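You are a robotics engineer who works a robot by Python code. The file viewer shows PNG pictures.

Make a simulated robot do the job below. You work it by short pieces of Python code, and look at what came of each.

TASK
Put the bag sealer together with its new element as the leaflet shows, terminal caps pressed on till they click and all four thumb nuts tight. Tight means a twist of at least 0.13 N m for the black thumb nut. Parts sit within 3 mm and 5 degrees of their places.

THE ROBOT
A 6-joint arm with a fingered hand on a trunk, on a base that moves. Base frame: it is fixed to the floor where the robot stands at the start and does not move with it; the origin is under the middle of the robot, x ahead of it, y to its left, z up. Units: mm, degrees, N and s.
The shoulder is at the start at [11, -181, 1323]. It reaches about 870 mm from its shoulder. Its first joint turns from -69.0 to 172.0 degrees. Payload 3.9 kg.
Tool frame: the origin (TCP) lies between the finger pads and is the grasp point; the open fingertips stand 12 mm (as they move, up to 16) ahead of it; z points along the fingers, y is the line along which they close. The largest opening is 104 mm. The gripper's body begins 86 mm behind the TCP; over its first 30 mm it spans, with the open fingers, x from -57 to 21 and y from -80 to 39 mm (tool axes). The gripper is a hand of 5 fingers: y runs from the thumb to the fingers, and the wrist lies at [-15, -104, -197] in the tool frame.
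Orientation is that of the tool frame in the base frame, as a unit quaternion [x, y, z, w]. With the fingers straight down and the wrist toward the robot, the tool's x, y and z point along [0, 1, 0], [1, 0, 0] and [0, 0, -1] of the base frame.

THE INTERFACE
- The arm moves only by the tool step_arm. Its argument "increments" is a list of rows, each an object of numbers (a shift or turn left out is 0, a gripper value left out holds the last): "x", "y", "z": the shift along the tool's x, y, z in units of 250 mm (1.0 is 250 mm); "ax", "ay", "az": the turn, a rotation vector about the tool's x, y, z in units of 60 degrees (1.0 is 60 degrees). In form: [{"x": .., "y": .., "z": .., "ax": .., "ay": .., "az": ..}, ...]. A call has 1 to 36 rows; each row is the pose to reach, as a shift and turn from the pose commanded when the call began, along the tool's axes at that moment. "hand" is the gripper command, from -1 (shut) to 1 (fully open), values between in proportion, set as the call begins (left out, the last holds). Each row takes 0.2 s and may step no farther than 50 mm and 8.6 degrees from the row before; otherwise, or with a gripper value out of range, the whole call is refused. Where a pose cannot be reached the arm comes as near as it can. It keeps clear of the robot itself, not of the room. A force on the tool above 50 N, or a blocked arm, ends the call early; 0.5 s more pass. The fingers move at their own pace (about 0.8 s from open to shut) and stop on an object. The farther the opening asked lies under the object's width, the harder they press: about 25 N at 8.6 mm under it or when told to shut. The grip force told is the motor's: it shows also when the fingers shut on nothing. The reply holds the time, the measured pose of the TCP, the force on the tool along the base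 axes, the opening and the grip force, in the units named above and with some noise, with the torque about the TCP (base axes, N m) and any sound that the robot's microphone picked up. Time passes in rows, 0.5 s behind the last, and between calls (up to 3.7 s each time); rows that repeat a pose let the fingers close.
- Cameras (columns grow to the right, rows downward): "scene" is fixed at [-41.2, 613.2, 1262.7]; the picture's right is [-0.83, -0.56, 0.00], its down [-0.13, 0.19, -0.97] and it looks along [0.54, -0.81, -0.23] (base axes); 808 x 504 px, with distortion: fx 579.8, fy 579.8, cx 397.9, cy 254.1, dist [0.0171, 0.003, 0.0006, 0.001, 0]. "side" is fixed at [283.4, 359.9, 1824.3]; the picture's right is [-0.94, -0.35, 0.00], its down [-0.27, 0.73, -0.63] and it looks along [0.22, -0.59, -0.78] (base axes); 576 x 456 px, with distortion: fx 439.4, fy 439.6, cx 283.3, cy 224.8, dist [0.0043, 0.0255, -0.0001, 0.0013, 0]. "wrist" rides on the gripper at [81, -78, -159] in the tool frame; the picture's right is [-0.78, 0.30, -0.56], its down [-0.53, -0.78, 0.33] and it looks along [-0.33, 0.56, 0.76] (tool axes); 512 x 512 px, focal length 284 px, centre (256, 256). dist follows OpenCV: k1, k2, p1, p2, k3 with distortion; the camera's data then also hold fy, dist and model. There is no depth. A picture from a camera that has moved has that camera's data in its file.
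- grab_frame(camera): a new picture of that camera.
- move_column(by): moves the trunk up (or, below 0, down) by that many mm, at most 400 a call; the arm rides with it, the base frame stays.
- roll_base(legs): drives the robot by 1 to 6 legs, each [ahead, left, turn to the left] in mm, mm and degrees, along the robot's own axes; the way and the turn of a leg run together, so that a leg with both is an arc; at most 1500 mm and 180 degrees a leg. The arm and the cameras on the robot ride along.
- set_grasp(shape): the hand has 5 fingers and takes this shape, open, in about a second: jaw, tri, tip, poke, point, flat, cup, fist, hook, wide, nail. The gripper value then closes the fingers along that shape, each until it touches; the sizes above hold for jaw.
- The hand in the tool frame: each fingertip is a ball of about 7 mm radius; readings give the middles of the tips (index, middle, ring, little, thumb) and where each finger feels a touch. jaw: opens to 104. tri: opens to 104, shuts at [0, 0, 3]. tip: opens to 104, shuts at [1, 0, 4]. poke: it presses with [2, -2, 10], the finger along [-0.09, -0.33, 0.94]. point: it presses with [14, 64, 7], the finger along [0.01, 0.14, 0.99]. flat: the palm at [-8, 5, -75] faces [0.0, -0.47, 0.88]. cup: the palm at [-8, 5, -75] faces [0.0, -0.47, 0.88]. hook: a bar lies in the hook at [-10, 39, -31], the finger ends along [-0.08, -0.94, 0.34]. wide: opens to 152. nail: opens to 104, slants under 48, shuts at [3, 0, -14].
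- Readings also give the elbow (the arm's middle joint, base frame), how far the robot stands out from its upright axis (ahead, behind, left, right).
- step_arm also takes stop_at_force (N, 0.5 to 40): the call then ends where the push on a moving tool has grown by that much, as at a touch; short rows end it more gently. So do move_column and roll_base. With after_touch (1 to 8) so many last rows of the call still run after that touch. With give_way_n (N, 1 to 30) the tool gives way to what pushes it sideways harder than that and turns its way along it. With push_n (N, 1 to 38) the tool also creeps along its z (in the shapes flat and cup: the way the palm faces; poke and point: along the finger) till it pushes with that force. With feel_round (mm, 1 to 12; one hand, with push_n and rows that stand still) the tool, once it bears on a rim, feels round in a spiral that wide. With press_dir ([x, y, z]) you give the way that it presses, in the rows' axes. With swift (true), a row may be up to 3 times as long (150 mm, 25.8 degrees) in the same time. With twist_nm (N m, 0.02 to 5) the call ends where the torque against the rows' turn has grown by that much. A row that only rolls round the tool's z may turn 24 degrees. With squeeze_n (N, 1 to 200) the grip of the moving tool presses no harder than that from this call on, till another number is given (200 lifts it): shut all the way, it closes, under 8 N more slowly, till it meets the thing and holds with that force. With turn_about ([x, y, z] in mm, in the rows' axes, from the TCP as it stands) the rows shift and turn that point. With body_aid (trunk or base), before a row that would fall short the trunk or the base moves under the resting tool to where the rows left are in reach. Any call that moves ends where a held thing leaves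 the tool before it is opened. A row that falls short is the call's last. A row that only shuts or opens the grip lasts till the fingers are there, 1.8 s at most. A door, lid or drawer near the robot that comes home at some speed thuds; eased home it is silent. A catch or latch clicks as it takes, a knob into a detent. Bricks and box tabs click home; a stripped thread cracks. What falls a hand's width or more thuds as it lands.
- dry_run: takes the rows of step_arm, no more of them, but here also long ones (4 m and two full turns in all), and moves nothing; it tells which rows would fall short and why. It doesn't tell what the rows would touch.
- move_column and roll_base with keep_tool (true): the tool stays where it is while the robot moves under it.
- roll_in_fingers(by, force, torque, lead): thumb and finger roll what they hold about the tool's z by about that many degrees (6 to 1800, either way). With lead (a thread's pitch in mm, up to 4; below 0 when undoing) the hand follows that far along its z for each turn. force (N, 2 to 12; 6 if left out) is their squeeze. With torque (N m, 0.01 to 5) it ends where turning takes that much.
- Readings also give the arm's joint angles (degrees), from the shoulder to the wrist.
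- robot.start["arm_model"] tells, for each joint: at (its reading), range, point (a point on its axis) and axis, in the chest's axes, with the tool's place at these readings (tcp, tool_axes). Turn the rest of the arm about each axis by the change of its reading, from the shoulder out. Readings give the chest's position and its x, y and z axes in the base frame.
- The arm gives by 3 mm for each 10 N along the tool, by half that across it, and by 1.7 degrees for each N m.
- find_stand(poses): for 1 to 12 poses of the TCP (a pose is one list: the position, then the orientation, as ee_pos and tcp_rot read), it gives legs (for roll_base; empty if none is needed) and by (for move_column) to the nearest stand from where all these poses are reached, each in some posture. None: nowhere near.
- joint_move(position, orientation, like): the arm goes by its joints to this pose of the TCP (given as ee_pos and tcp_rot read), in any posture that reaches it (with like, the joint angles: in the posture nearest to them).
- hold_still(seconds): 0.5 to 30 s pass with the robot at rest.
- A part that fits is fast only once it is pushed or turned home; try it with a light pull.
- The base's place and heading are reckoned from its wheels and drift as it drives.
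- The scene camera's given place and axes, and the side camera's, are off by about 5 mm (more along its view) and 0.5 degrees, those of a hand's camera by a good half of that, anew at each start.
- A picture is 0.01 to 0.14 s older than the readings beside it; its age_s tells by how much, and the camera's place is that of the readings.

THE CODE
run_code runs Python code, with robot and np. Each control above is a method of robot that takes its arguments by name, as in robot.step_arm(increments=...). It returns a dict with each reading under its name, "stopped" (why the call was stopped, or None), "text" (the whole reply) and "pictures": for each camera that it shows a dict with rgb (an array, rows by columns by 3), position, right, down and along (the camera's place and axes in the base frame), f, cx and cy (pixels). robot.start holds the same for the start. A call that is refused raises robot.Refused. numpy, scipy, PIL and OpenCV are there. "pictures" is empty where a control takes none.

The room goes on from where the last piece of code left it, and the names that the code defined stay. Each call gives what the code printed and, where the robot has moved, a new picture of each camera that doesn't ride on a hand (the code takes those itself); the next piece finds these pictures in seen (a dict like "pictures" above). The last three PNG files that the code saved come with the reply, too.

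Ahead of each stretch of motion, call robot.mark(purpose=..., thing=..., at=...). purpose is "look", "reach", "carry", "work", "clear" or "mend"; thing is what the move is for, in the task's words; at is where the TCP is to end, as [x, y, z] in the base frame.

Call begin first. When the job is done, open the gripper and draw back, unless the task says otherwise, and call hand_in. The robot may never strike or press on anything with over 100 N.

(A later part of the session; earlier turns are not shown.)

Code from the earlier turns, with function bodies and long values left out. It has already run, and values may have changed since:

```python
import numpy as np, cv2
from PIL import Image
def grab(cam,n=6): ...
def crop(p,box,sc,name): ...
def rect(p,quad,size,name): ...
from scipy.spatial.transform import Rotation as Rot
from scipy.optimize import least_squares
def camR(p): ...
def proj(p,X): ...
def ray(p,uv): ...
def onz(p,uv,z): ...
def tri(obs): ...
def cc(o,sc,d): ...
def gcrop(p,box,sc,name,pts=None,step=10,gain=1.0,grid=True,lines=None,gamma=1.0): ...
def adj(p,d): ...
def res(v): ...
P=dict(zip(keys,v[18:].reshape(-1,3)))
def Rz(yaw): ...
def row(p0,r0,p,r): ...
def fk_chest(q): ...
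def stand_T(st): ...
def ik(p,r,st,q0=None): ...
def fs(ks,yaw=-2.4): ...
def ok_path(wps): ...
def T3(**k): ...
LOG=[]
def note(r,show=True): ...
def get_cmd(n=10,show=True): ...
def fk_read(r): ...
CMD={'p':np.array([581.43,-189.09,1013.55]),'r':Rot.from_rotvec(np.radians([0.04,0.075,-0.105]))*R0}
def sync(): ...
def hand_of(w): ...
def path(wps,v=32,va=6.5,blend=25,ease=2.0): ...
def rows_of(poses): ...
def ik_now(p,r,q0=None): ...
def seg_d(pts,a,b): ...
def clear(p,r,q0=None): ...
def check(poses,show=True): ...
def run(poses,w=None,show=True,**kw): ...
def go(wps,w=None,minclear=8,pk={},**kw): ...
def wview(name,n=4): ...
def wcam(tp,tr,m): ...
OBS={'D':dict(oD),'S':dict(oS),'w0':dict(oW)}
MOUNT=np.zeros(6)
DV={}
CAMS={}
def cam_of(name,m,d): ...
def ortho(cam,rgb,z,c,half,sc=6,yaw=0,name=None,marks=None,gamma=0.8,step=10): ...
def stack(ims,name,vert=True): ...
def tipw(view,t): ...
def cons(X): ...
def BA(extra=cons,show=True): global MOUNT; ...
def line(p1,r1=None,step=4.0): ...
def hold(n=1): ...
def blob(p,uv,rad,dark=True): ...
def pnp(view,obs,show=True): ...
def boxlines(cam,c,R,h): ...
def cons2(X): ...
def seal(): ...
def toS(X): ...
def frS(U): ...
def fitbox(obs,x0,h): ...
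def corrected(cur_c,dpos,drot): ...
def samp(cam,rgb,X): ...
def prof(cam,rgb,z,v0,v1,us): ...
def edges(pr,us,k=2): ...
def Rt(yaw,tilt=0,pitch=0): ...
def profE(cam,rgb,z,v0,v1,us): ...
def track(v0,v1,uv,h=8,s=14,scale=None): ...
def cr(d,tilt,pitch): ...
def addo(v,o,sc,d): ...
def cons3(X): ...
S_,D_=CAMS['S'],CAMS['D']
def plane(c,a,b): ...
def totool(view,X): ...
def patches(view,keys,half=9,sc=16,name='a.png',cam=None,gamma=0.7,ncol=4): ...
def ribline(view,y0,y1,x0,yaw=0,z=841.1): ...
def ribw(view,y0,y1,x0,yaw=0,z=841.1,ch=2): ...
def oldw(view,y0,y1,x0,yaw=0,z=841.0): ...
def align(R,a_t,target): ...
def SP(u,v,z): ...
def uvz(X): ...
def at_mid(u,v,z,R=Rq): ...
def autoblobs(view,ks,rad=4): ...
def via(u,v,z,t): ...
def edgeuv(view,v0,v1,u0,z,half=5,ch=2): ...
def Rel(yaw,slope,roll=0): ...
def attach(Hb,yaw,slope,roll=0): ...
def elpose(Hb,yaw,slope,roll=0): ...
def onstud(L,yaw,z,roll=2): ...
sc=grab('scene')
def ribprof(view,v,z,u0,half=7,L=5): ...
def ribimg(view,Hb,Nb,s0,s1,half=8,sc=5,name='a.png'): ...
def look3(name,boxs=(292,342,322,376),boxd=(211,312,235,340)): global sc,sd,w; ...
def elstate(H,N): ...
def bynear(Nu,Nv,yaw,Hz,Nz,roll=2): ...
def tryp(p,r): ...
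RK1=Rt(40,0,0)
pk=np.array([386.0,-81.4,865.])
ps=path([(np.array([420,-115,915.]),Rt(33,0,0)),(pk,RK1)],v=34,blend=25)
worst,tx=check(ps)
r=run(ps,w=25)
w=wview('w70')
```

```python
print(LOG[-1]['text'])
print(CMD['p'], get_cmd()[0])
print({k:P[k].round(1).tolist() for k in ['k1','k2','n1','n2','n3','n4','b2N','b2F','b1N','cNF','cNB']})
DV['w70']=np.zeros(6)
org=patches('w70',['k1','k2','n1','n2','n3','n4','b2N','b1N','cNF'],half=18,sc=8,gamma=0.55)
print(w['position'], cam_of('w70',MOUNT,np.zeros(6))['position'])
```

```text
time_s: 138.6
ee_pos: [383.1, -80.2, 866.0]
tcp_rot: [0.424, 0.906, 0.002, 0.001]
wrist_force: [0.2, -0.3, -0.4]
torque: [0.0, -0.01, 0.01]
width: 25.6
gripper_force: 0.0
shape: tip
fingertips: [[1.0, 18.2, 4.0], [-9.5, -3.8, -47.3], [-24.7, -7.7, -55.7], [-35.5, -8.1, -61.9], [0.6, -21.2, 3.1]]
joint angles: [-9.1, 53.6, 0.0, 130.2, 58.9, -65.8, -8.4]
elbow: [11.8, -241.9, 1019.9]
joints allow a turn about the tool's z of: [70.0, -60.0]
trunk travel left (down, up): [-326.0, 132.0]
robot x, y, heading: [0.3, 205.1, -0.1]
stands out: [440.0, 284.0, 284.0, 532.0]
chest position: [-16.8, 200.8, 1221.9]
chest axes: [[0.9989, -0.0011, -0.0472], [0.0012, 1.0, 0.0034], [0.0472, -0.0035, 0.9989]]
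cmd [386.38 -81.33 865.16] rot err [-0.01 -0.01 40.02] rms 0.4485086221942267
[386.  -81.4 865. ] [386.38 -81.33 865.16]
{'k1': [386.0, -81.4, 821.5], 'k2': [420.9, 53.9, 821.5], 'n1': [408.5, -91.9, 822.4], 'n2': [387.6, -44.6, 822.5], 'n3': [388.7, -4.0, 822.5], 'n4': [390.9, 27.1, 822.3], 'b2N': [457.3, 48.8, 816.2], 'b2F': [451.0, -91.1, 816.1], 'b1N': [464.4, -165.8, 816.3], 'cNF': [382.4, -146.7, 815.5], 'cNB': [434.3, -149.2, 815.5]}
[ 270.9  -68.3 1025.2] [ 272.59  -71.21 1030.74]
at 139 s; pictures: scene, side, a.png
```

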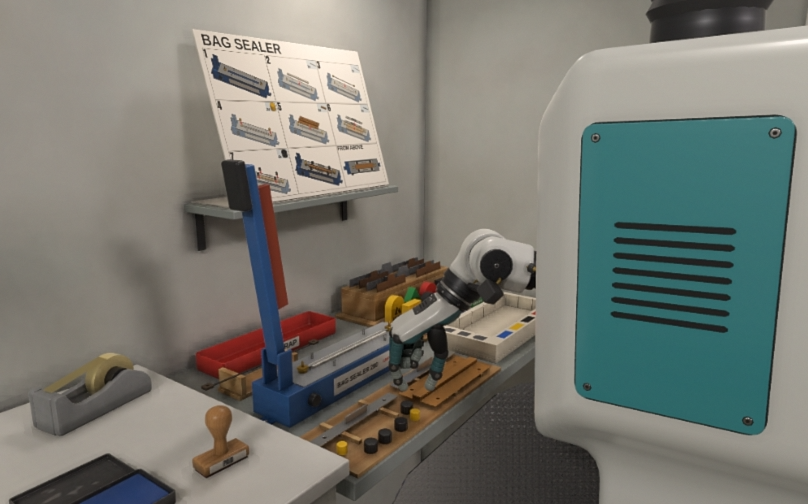

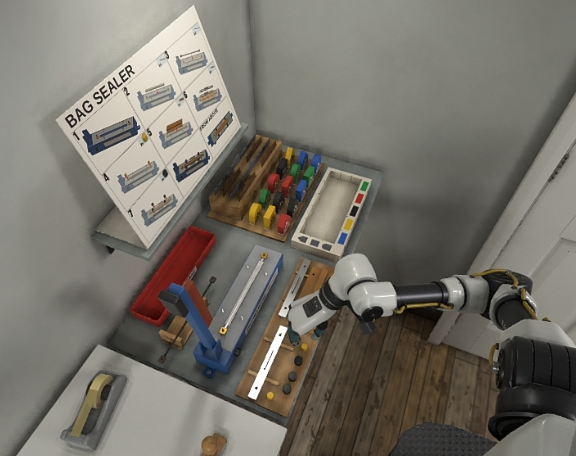

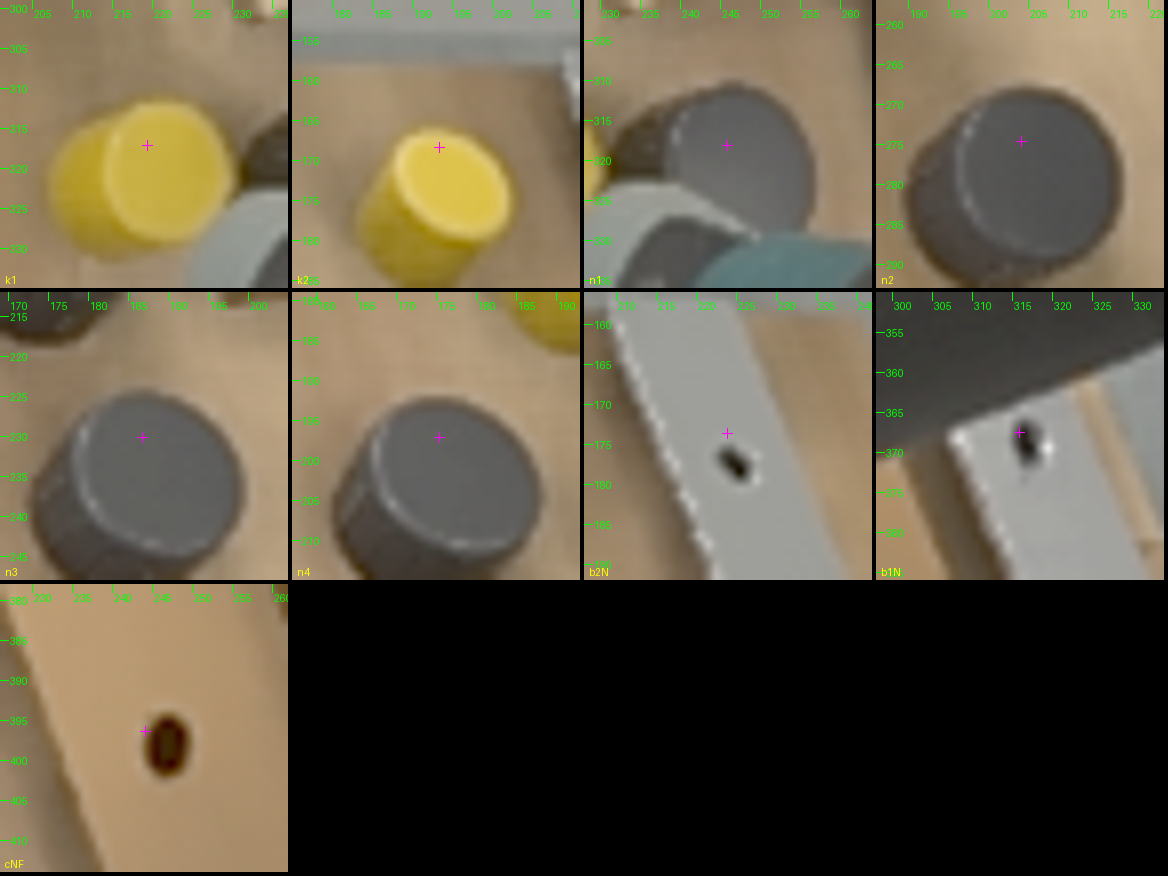

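```python
def pnp2(view,obs,sp=2.5,sr=0.25,show=True):
    ks=list(obs); X=np.array([P[k] for k in ks]); uv=np.array([obs[k] for k in ks])
    f=lambda d: np.r_[d[:3]/sp,d[3:]/sr,((proj(cam_of(view,MOUNT,d),X)-uv)/0.35).ravel()]
    s=least_squares(f,np.zeros(6),loss='soft_l1'); DV[view]=s.x; CAMS[view]=cam_of(view,MOUNT,s.x); OBS[view]=obs
    if show: print(view,s.x.round(2),dict(zip(ks,(s.fun[6:].reshape(-1,2)*.35).round(1).tolist())))
    return CAMS[view]
c=pnp2('w70',dict(k1=(221.6,320.3),k2=(194.9,173.1),n2=(206.2,279.0),n3=(188.9,234.6),n4=(177.0,201.8),b2N=(224.7,177.6),b1N=(316.9,368.8),cNF=(246.9,398.1)))
print(totool('w70',P['k1']), totool('w70',onz(c,(221.6,320.3),821.5)))
def circ(C,r,n=40): 
    a=np.linspace(0,2*np.pi,n); return np.array(C)+r*np.stack([np.cos(a),np.sin(a),0*a],1)
def cyl(c,C,r,z0): return [proj(c,circ(C,r)),proj(c,circ([C[0],C[1],z0],r))]
ims=[]
for k,rr in (('k1',7),('n2',9.5),('k2',7)):
    uv=proj(c,P[k])[0].astype(int); ims.append(gcrop(w,(uv[0]-22,uv[1]-16,uv[0]+14,uv[1]+20),11,'t.jpg',gamma=0.55,step=5,lines=cyl(c,P[k],rr,808)))
stack(ims,'a.png',vert=False)
```

```text
w70 [-2.26  3.19  2.82  0.12  0.02 -0.37] {'k1': [0.1, 0.0], 'k2': [-0.2, -0.1], 'n2': [0.2, -0.5], 'n3': [-0.1, 0.0], 'n4': [0.3, 0.2], 'b2N': [0.0, 0.0], 'b1N': [0.0, 0.0], 'cNF': [-0.3, 0.2]}
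[-4.   -0.33 46.33] [-3.93 -0.36 46.31]
at 139 s; pictures: a.png
```

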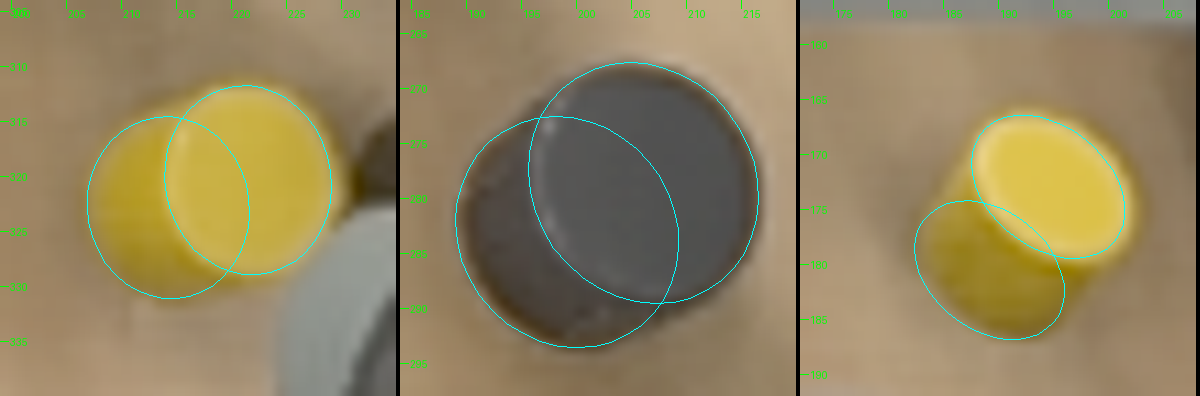

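```python
def want(view,X,t,r=None):
    """commanded TCP that puts the base point X at tool point t, with the offset seen in this view"""
    r=CMD['r'] if r is None else r; d=DV[view]
    return np.array(X)-(Rot.from_rotvec(np.radians(d[3:]))*r).apply(t)-d[:3]
p=want('w70',P['k1'],[0.8,-1.3,15]); print(p)
r=run(path([(p,RK1)],v=14))
w=wview('w71'); DV['w71']=DV['w70'].copy()
org=patches('w71',['k1','k2','n2','n3','n4','b2N','b1N','cNF'],half=18,sc=8,gamma=0.55)
gcrop(w,(190,250,300,360),8,'b.png',gamma=0.6)
```

```text
[389.8  -84.41 833.66]
t 140.1 pos [389.8, -84.9, 833.7] F [0.8, 0.5, -0.1] T [0.01, 0.0, -0.01] w 25.6 g 0.0 stop None
    joints allow a turn about the tool's z of: [70.0, -60.0]
at 140 s; pictures: scene, side, a.png, b.png
```

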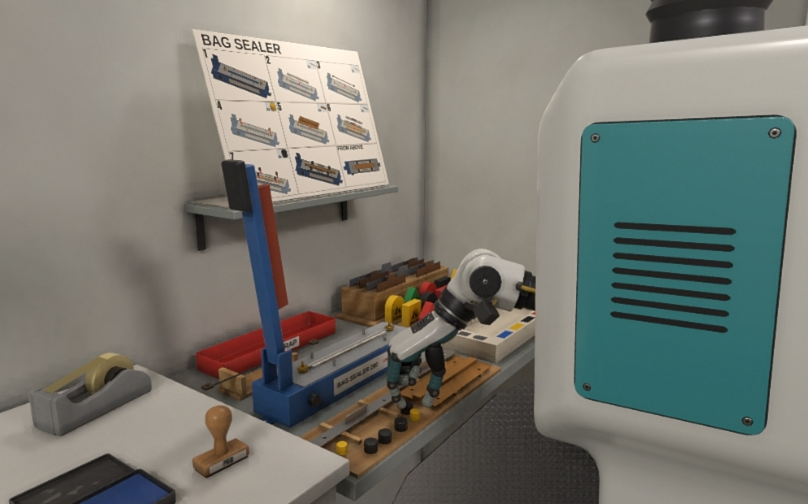

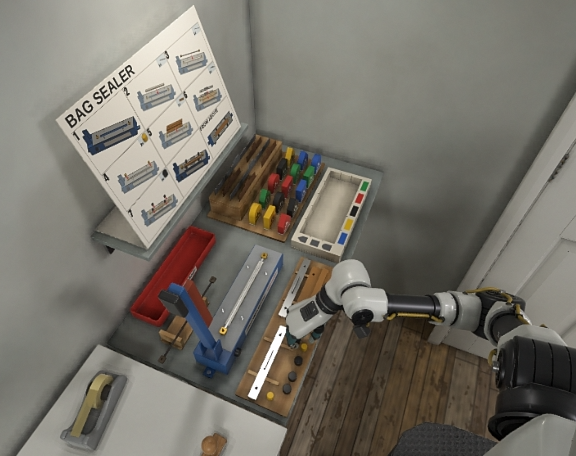

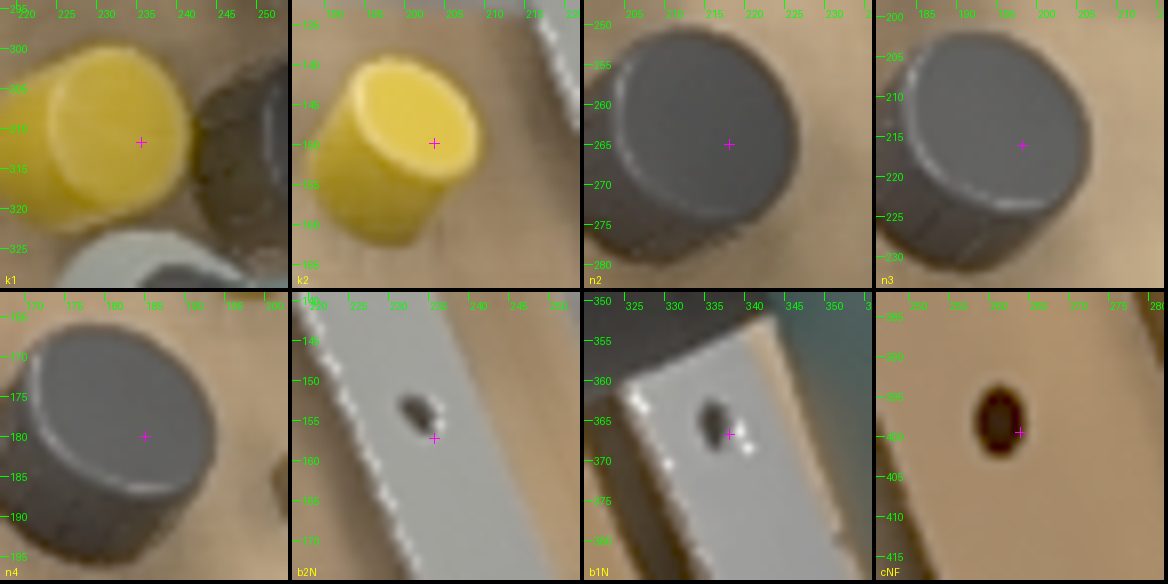

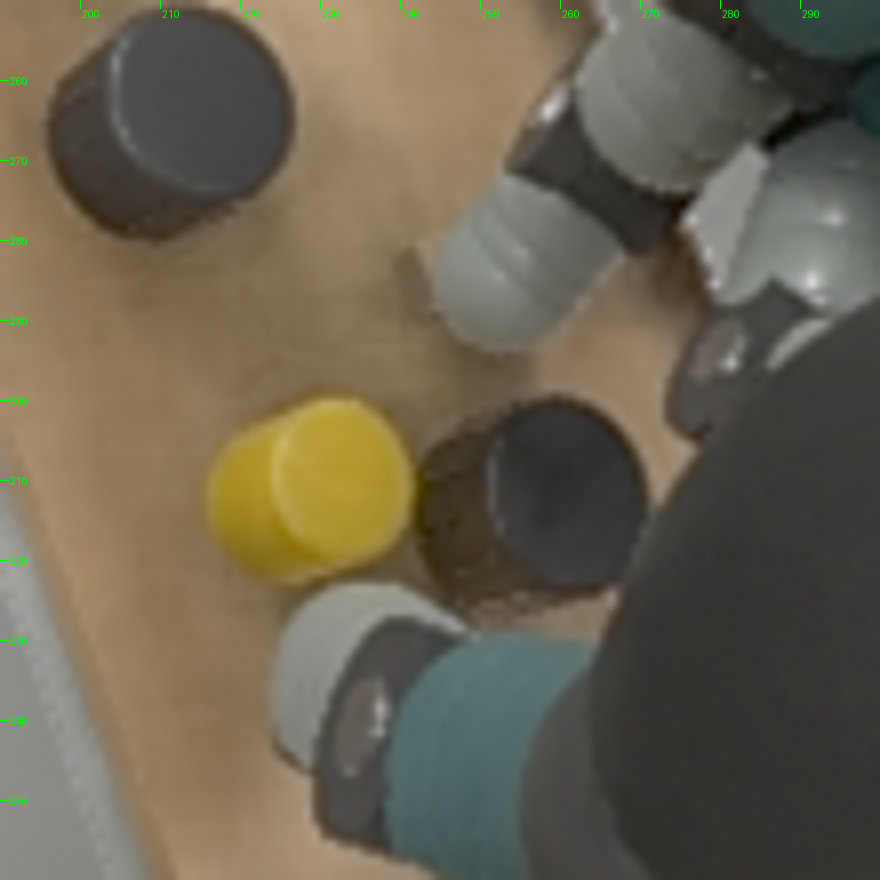

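```python
c=pnp2('w71',dict(k1=(232.7,309.8),k2=(201.4,146.8),n2=(215.2,262.6),n3=(195.1,213.1),n4=(182.2,176.5),b2N=(233.7,154.2),b1N=(336.3,365.7),cNF=(261.5,398.3)))
print(totool('w71',P['k1']), totool('w71',onz(c,(232.7,309.8),821.5)))
print(onz(c,(260.8,311.3),822.4))
print(tri([(CAMS['w70'],(221.6,320.3)),(c,(232.7,309.8)),(S_,proj(S_,P['k1'])[0])]))
```

```text
w71 [ 0.04  0.87  1.64  0.   -0.03 -0.32] {'k1': [0.0, -0.1], 'k2': [-0.2, -0.2], 'n2': [0.1, -0.1], 'n3': [0.2, -0.0], 'n4': [-0.0, 0.1], 'b2N': [0.1, 0.2], 'b1N': [0.1, 0.0], 'cNF': [-0.3, 0.1]}
[ 4.08 -1.59 13.82] [ 4.1  -1.67 13.79]
[407.86 -91.77 822.4 ]
(array([385.99, -81.4 , 821.47]), [[0.0, 0.0], [-0.0, -0.1], [0.0, 0.0]])
at 140 s; pictures: none, as the robot has not moved
```

```python
p=want('w71',P['k1'],[0.8,-1.2,-0.3]); print(p)
p1=want('w71',P['k1'],[0.8,-1.2,9])
r=run(path([(p1,RK1),(p,RK1)],v=5,blend=2))
w=wview('w72'); DV['w72']=DV['w71'].copy()
c=cam_of('w72',MOUNT,DV['w72'])
gcrop(w,(205,260,295,350),10,'b.png',gamma=0.6,lines=cyl(c,P['k1'],7.25,808))
print(r['fingertips'])
```

```text
[387.41 -82.13 819.54]
t 141.5 pos [388.7, -81.1, 819.9] F [-0.9, 0.9, 0.2] T [0.0, -0.02, 0.0] w 25.6 g 0.1 stop None
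    touch: [[-4.3, 24.6, 7.6], -, -, -, -]
    joints allow a turn about the tool's z of: [70.0, -60.0]
[[1.0, 18.2, 4.0], [-9.5, -3.8, -47.3], [-24.7, -7.7, -55.7], [-35.5, -8.1, -61.9], [0.6, -21.2, 3.1]]
at 142 s; pictures: scene, side, b.png
```

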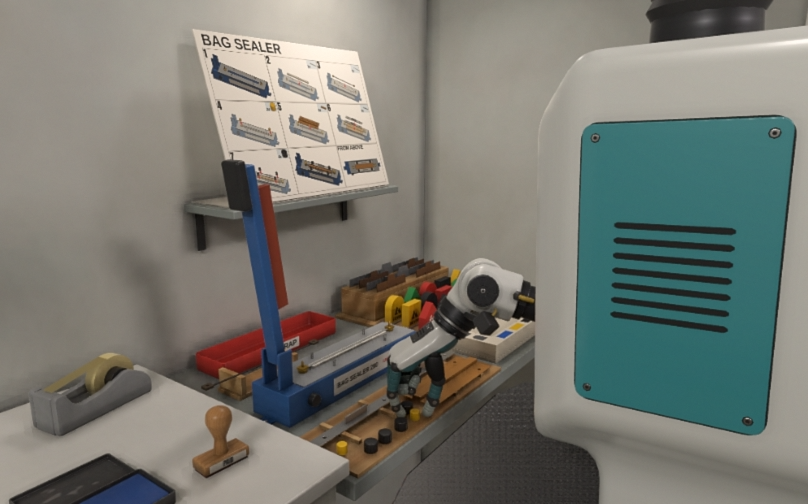

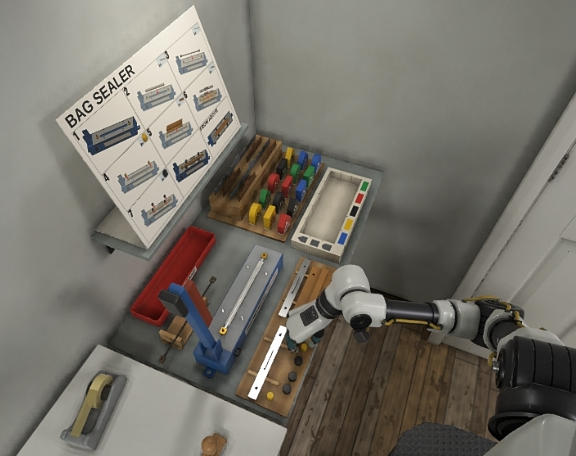

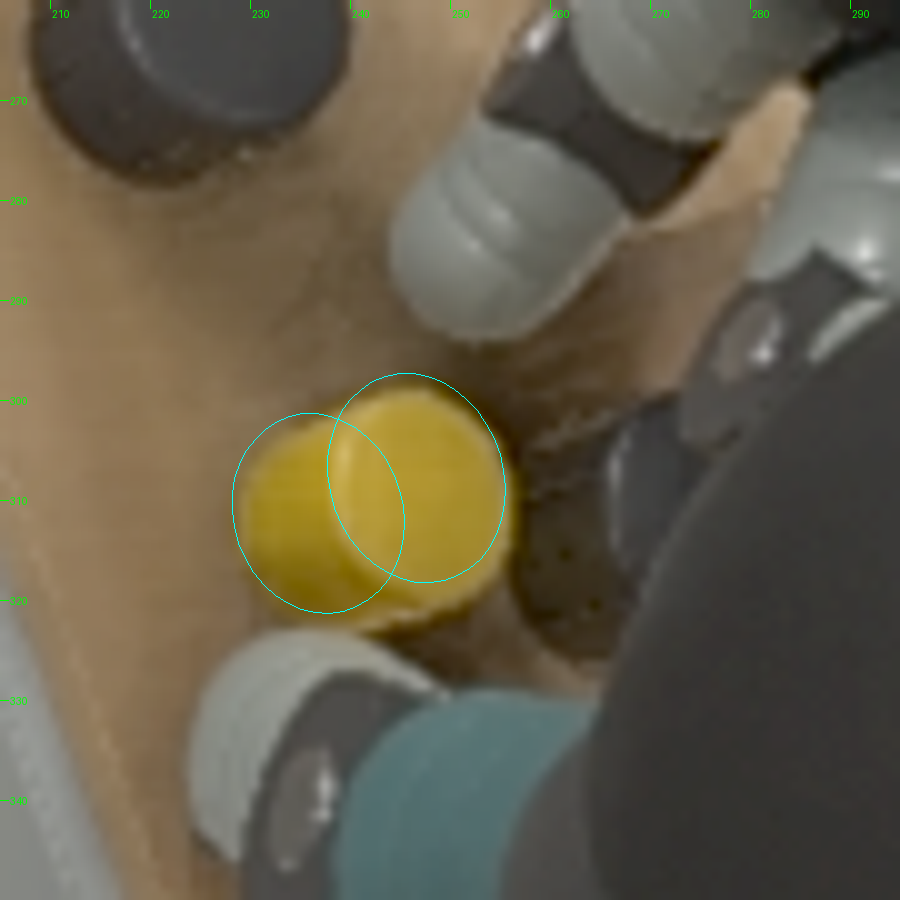

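```python
robot.mark(purpose='reach',thing='terminal cap',at=CMD['p'].tolist())
r=run(hold(3),w=0,squeeze_n=18); print(r['fingertips'])
w=wview('w73'); DV['w73']=DV['w71'].copy()
gcrop(w,(205,260,295,350),10,'b.png',gamma=0.6)
```

```text
t 143.5 pos [388.6, -81.3, 819.8] F [-0.3, -0.5, 0.5] T [-0.01, -0.01, 0.0] w 0.2 g 0.1 stop stopped in row 3: the held thing left the tool; the commanded pose is now the measured one
    mean force: [0.07, 0.18, 0.09]
    joints allow a turn about the tool's z of: [70.0, -60.0]
    stopped in row 3: the held thing left the tool; the commanded pose is now the measured one
cmd [387.89 -82.   819.81] rot err [ 0.02 -0.2  39.84] rms 0.4342964753549636
[[1.0, 8.2, 4.0], [-9.5, -3.8, -47.3], [-24.7, -7.7, -55.7], [-35.5, -8.1, -61.9], [0.2, -5.8, 2.4]]
at 143 s; pictures: scene, side, b.png
```

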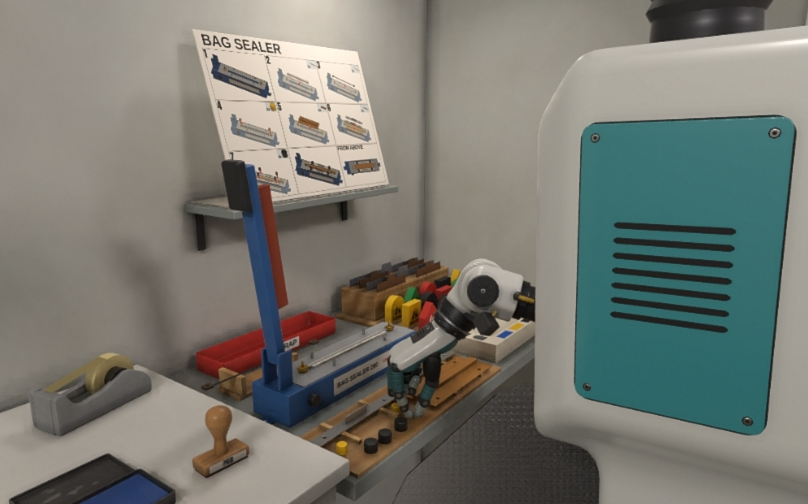

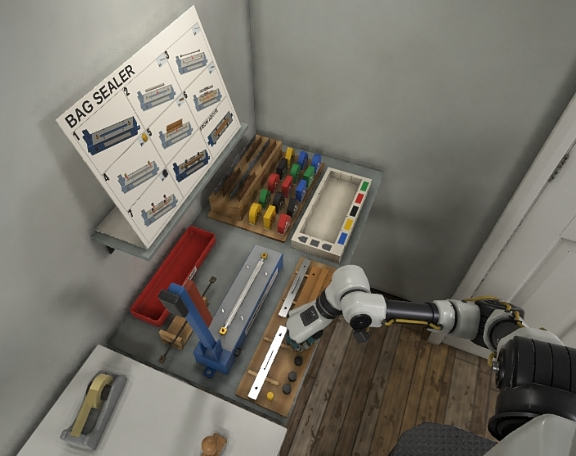

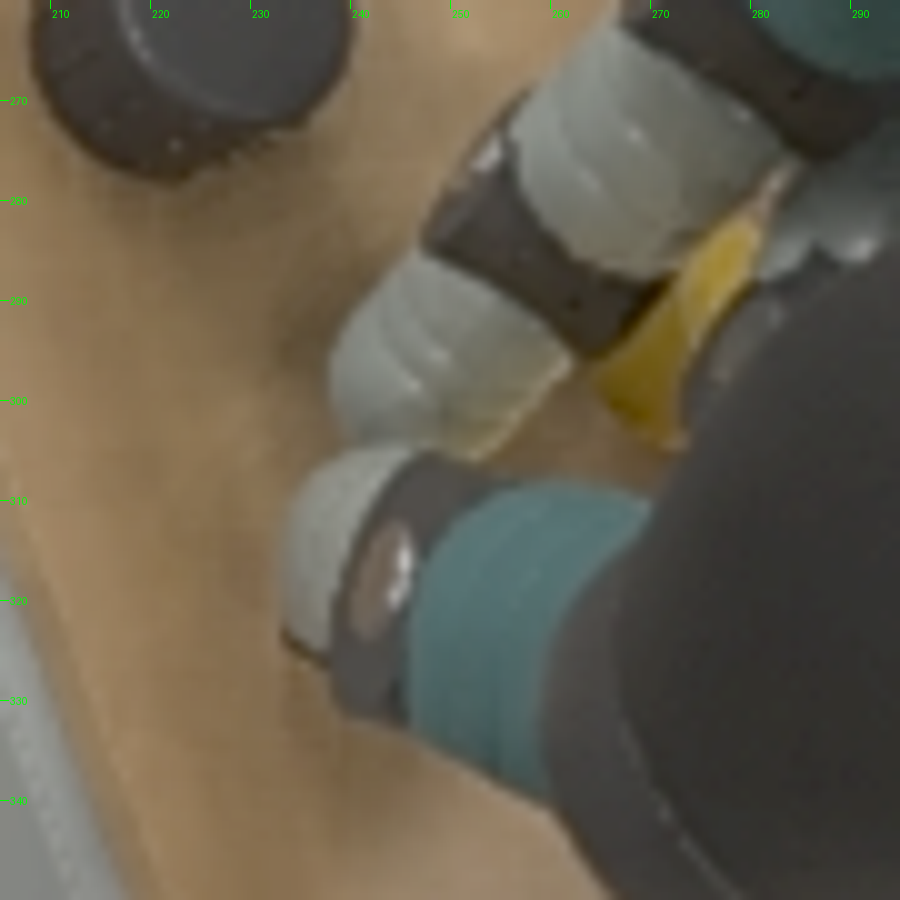

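```python
sc=grab('scene',8); sd=grab('side',8)
gcrop(sc,(370,370,450,440),13,'a.png',gamma=0.7)
gcrop(sd,(260,300,340,380),12,'b.png',gamma=0.7)
Image.fromarray(w['rgb']).resize((1024,1024),Image.BICUBIC).save('c.png')
```

```text
at 143 s; pictures: a.png, b.png, c.png
```

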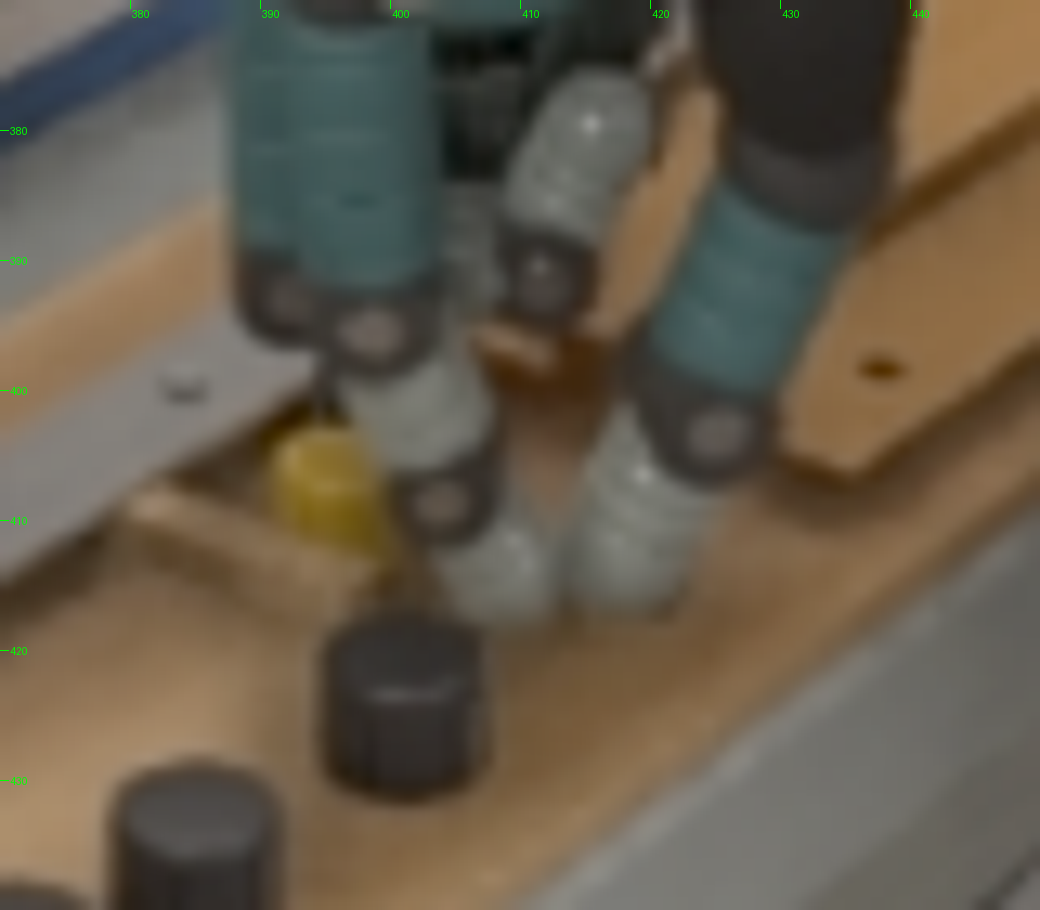

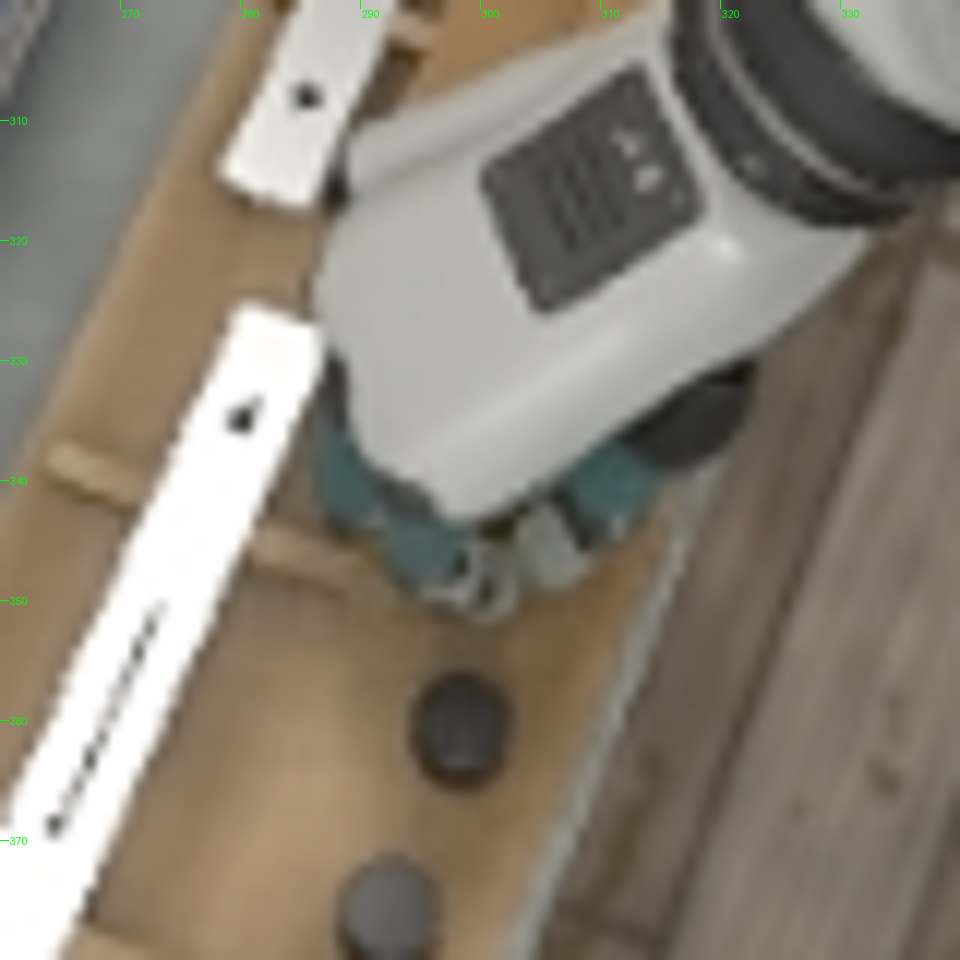

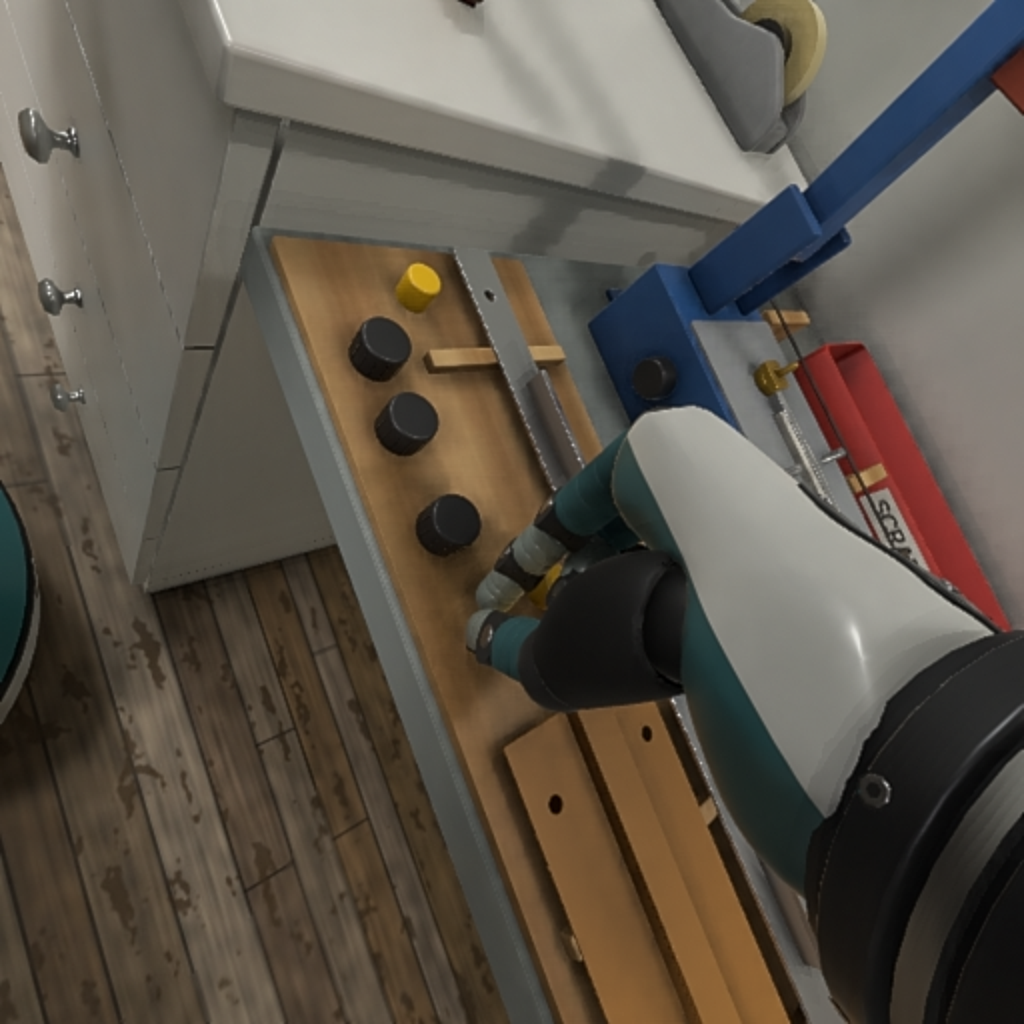

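```python
robot.mark(purpose='mend',thing='terminal cap',at=[414,-79,862])
ps=path([(CMD['p']+[0,0,20],CMD['r']),(np.array([412,-80,865.]),Rt(25,0,0))],v=16,blend=10); check(ps)
r=run(ps,w=24)
w=wview('w74'); DV['w74']=DV['w71'].copy()
sc=grab('scene',8); sd=grab('side',8)
gcrop(w,(150,200,350,420),4.5,'a.png',gamma=0.6,step=20)
gcrop(sc,(370,370,450,440),13,'b.png',gamma=0.7)
```

```text
6 rows {'lever': ('kn', 122), 'shelf': ('kn', 268)} q [ -2.  37.   0. 127.  42. -78.  -1.] elbow [  30. -178.  955.] every row is in reach
t 145.2 pos [411.7, -80.1, 865.3] F [-0.5, 0.0, 0.6] T [-0.03, -0.01, 0.0] w 20.7 g 0.1 stop None
    joints allow a turn about the tool's z of: [60.0, -70.0]
at 145 s; pictures: scene, side, a.png, b.png
```

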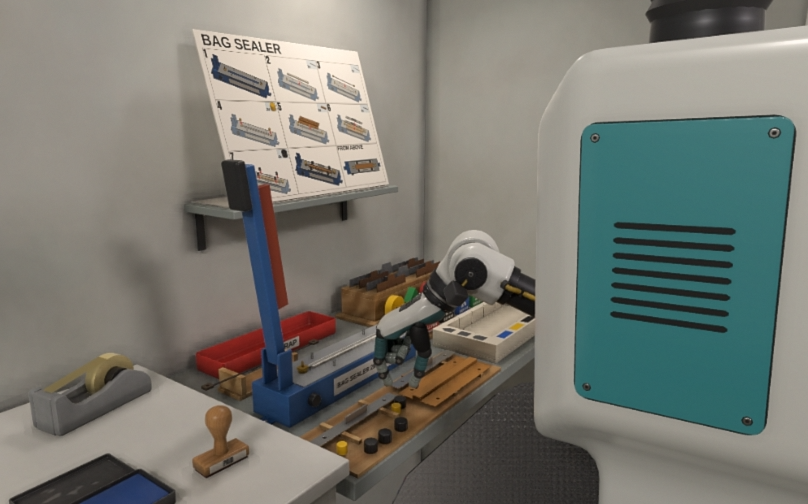

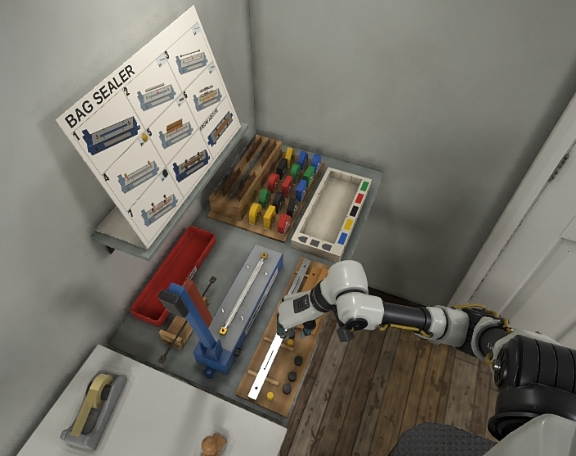

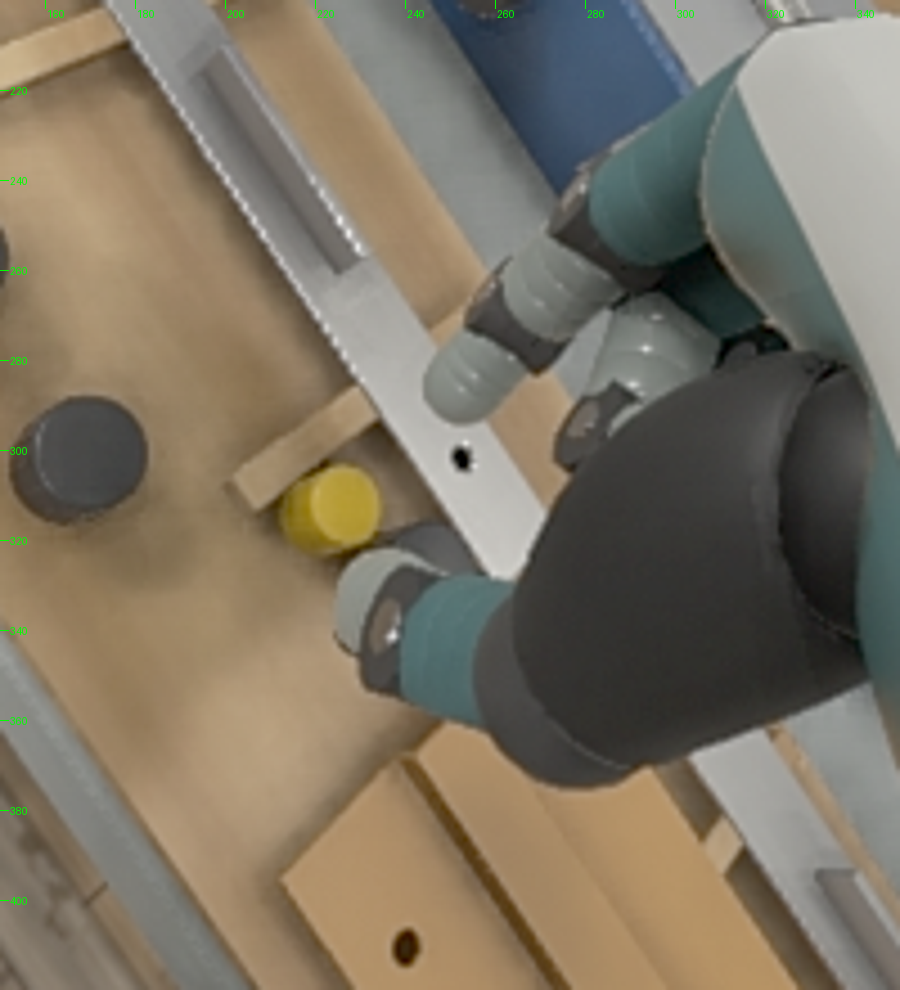

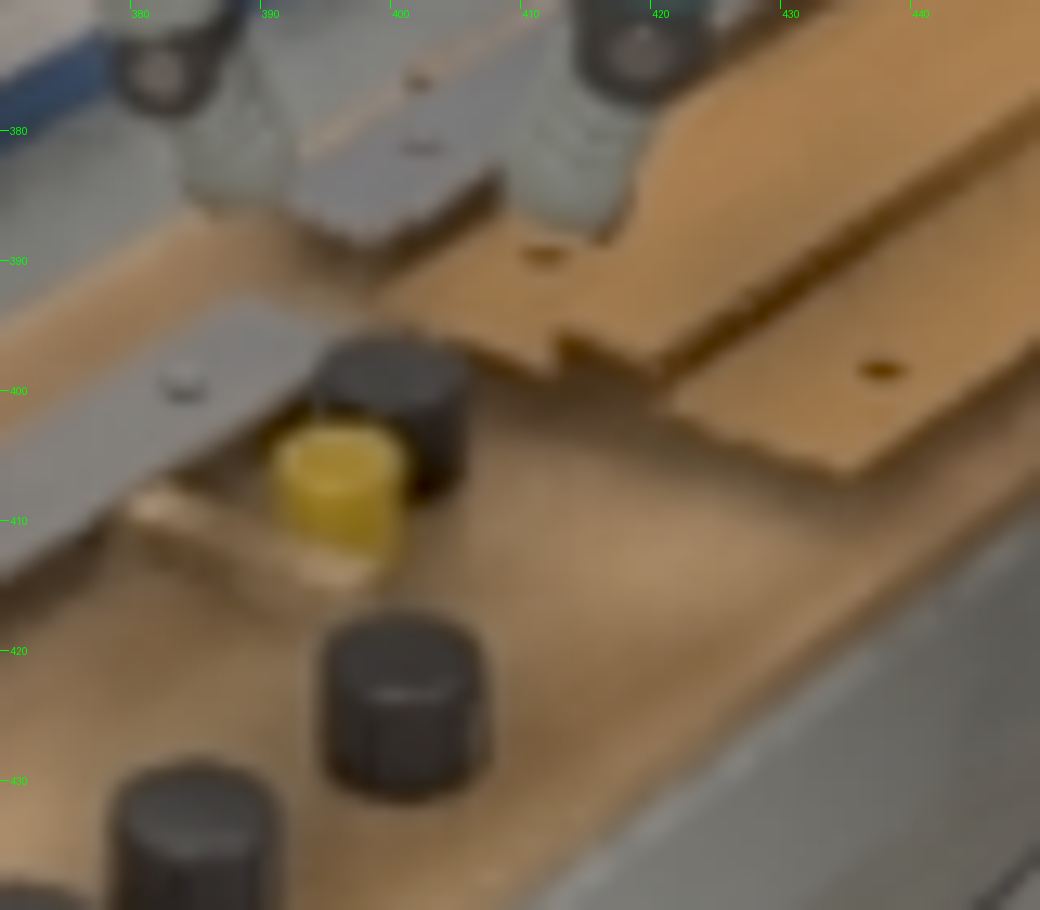

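```python
print(r['fingertips'])
org=patches('w74',['k2','n2','n3','n4','b2N','b2F','cNF'],half=18,sc=8,gamma=0.55)
gcrop(w,(195,280,275,345),12,'b.png',gamma=0.55,step=5)
```

```text
[[-0.6, 19.0, 3.8], [-9.5, -3.8, -47.3], [-24.7, -7.7, -55.7], [-35.5, -8.1, -61.9], [0.3, -20.2, 3.0]]
at 145 s; pictures: a.png, b.png
```

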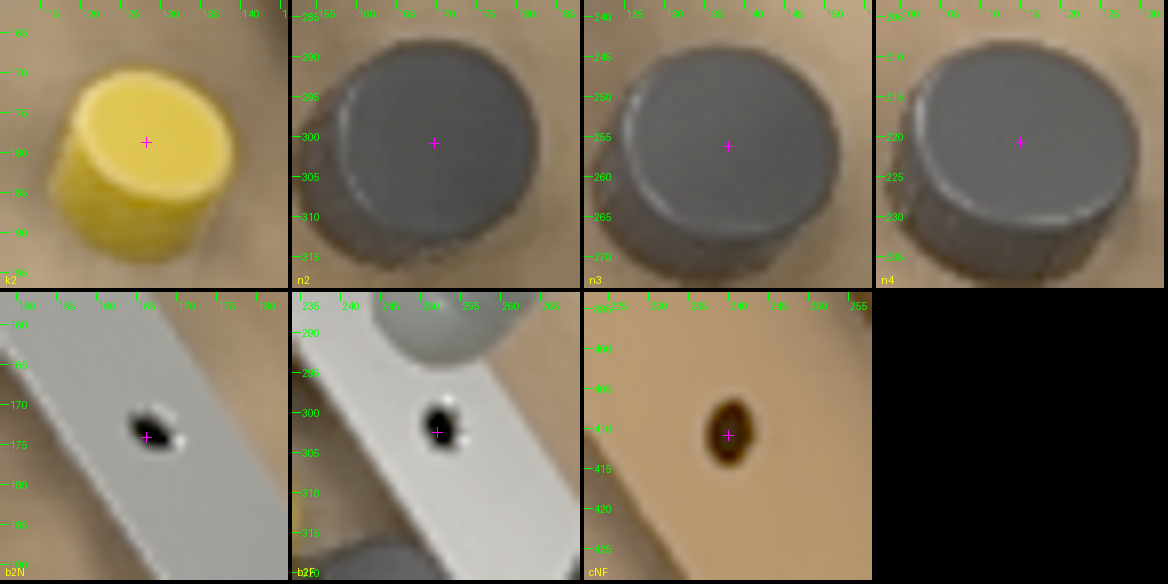

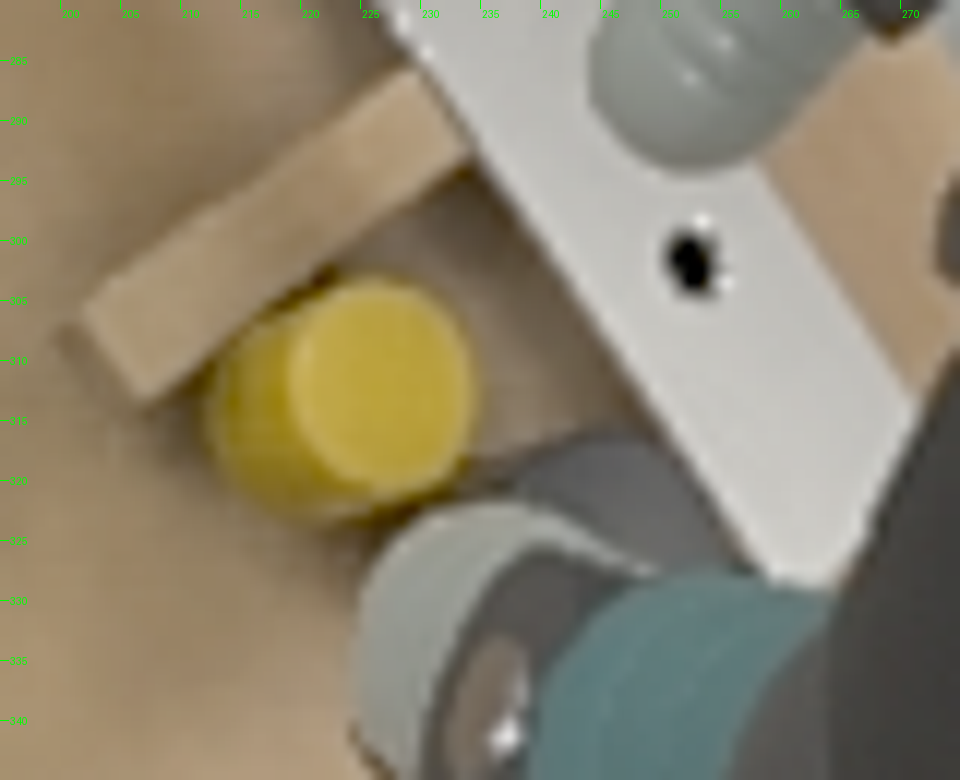

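```python
c=pnp2('w74',dict(k2=(128.9,177.8),n2=(170.3,300.3),n3=(138.2,255.6),n4=(115.8,219.7),b2N=(166.8,173.4),b2F=(252.5,301.8),cNF=(240.2,410.5)))
P['k1']=onz(c,(227.0,312.0),821.5); print('k1',P['k1'],proj(S_,P['k1']))
print('n1',onz(S_,(400.3,398.7),822.4), 'n2 check',onz(S_,(401.0,420.3),822.4))
print('rest',[onz(c,q,814.2).round(1).tolist() for q in [(201.5,306),(207,313.5),(229.5,285.5),(234.3,293.2)]])
print('bar edge',[onz(c,q,816.2).round(1).tolist() for q in [(228,282),(258.5,328.5)]])
P['n1']=onz(S_,(400.3,398.7),822.4)+(P['n2']-onz(S_,(401.0,420.3),822.4))
gcrop(w,(195,280,275,345),12,'b.png',gamma=0.55,step=5,lines=cyl(c,P['k1'],7.25,808)+cyl(c,P['n1'],9.75,808))
print(P['n1'])
```

```text
w74 [-0.18  0.63  1.09 -0.07  0.01 -0.19] {'k2': [0.0, 0.1], 'n2': [-0.1, -0.2], 'n3': [0.3, -0.2], 'n4': [-0.3, 0.1], 'b2N': [0.1, 0.0], 'b2F': [0.1, 0.2], 'cNF': [0.0, 0.0]}
k1 [420.73 -80.74 821.5 ] [[396.16 404.68]]
n1 [425.33 -99.56 822.4 ] n2 check [386.91 -43.27 822.4 ]
rest [[409.0, -64.0, 814.2], [409.0, -71.7, 814.2], [442.6, -65.8, 814.2], [441.9, -74.0, 814.2]]
bar edge [[442.2, -62.3, 816.2], [439.4, -112.4, 816.2]]
[ 426.04 -100.91  822.46]
at 145 s; pictures: b.png
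```

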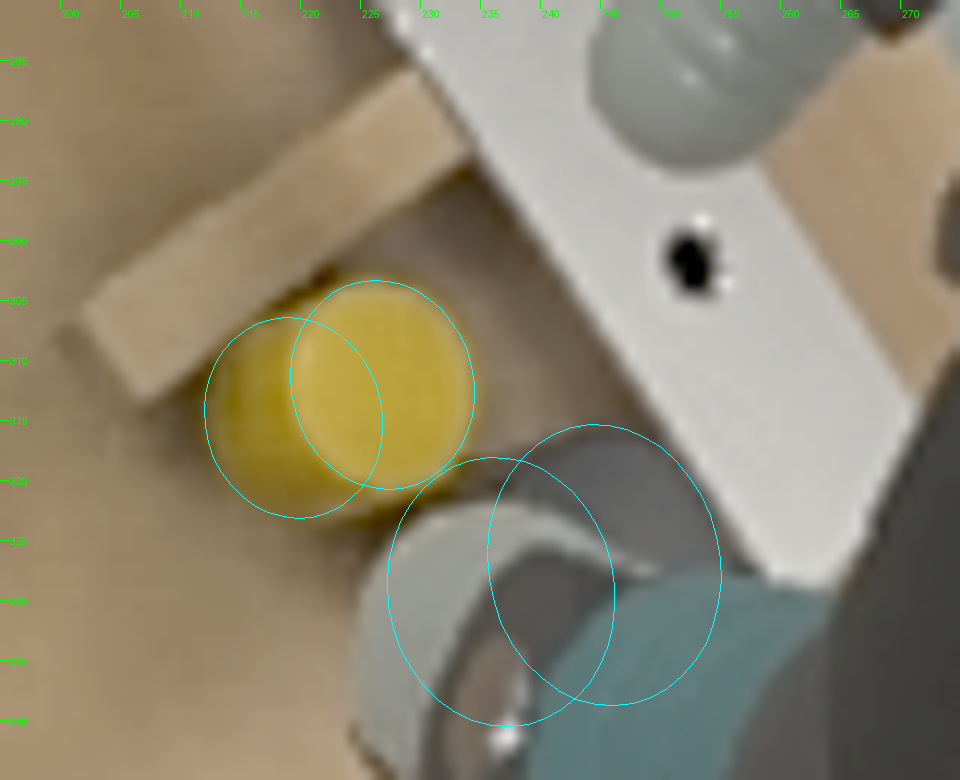

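```python
P['n1']=np.array([426.4,-101.5,822.4])
RK1=Rt(-10,0,0)
p=want('w74',P['k1'],[0.8,3.5,14],RK1); print(p)
robot.mark(purpose='mend',thing='terminal cap',at=p.tolist())
r=go([(p,RK1)],pk=dict(v=14,va=7)); print(r['fingertips'])
w=wview('w75'); DV['w75']=DV['w74'].copy()
org=patches('w75',['k1','k2','n2','n3','n4','b2N','b2F','cNF'],half=18,sc=8,gamma=0.55)
gcrop(w,(195,255,295,355),10,'b.png',gamma=0.55,step=5)
```

```text
[417.33 -81.52 834.41]
8 rows {'lever': ('kn', 118), 'shelf': ('kn', 270)} q [ -0.  12.   0. 124.   3. -84.  15.] elbow [ 34. -47. 896.] every row is in reach
t 147.3 pos [418.1, -81.2, 833.4] F [0.7, 0.1, 0.3] T [0.02, -0.02, 0.01] w 20.7 g 0.1 stop None
    joints allow a turn about the tool's z of: [30.0, -110.0]
[[-0.6, 19.0, 3.8], [-9.5, -3.8, -47.3], [-24.7, -7.7, -55.7], [-35.5, -8.1, -61.9], [0.3, -20.2, 3.0]]
at 147 s; pictures: scene, side, a.png, b.png
```

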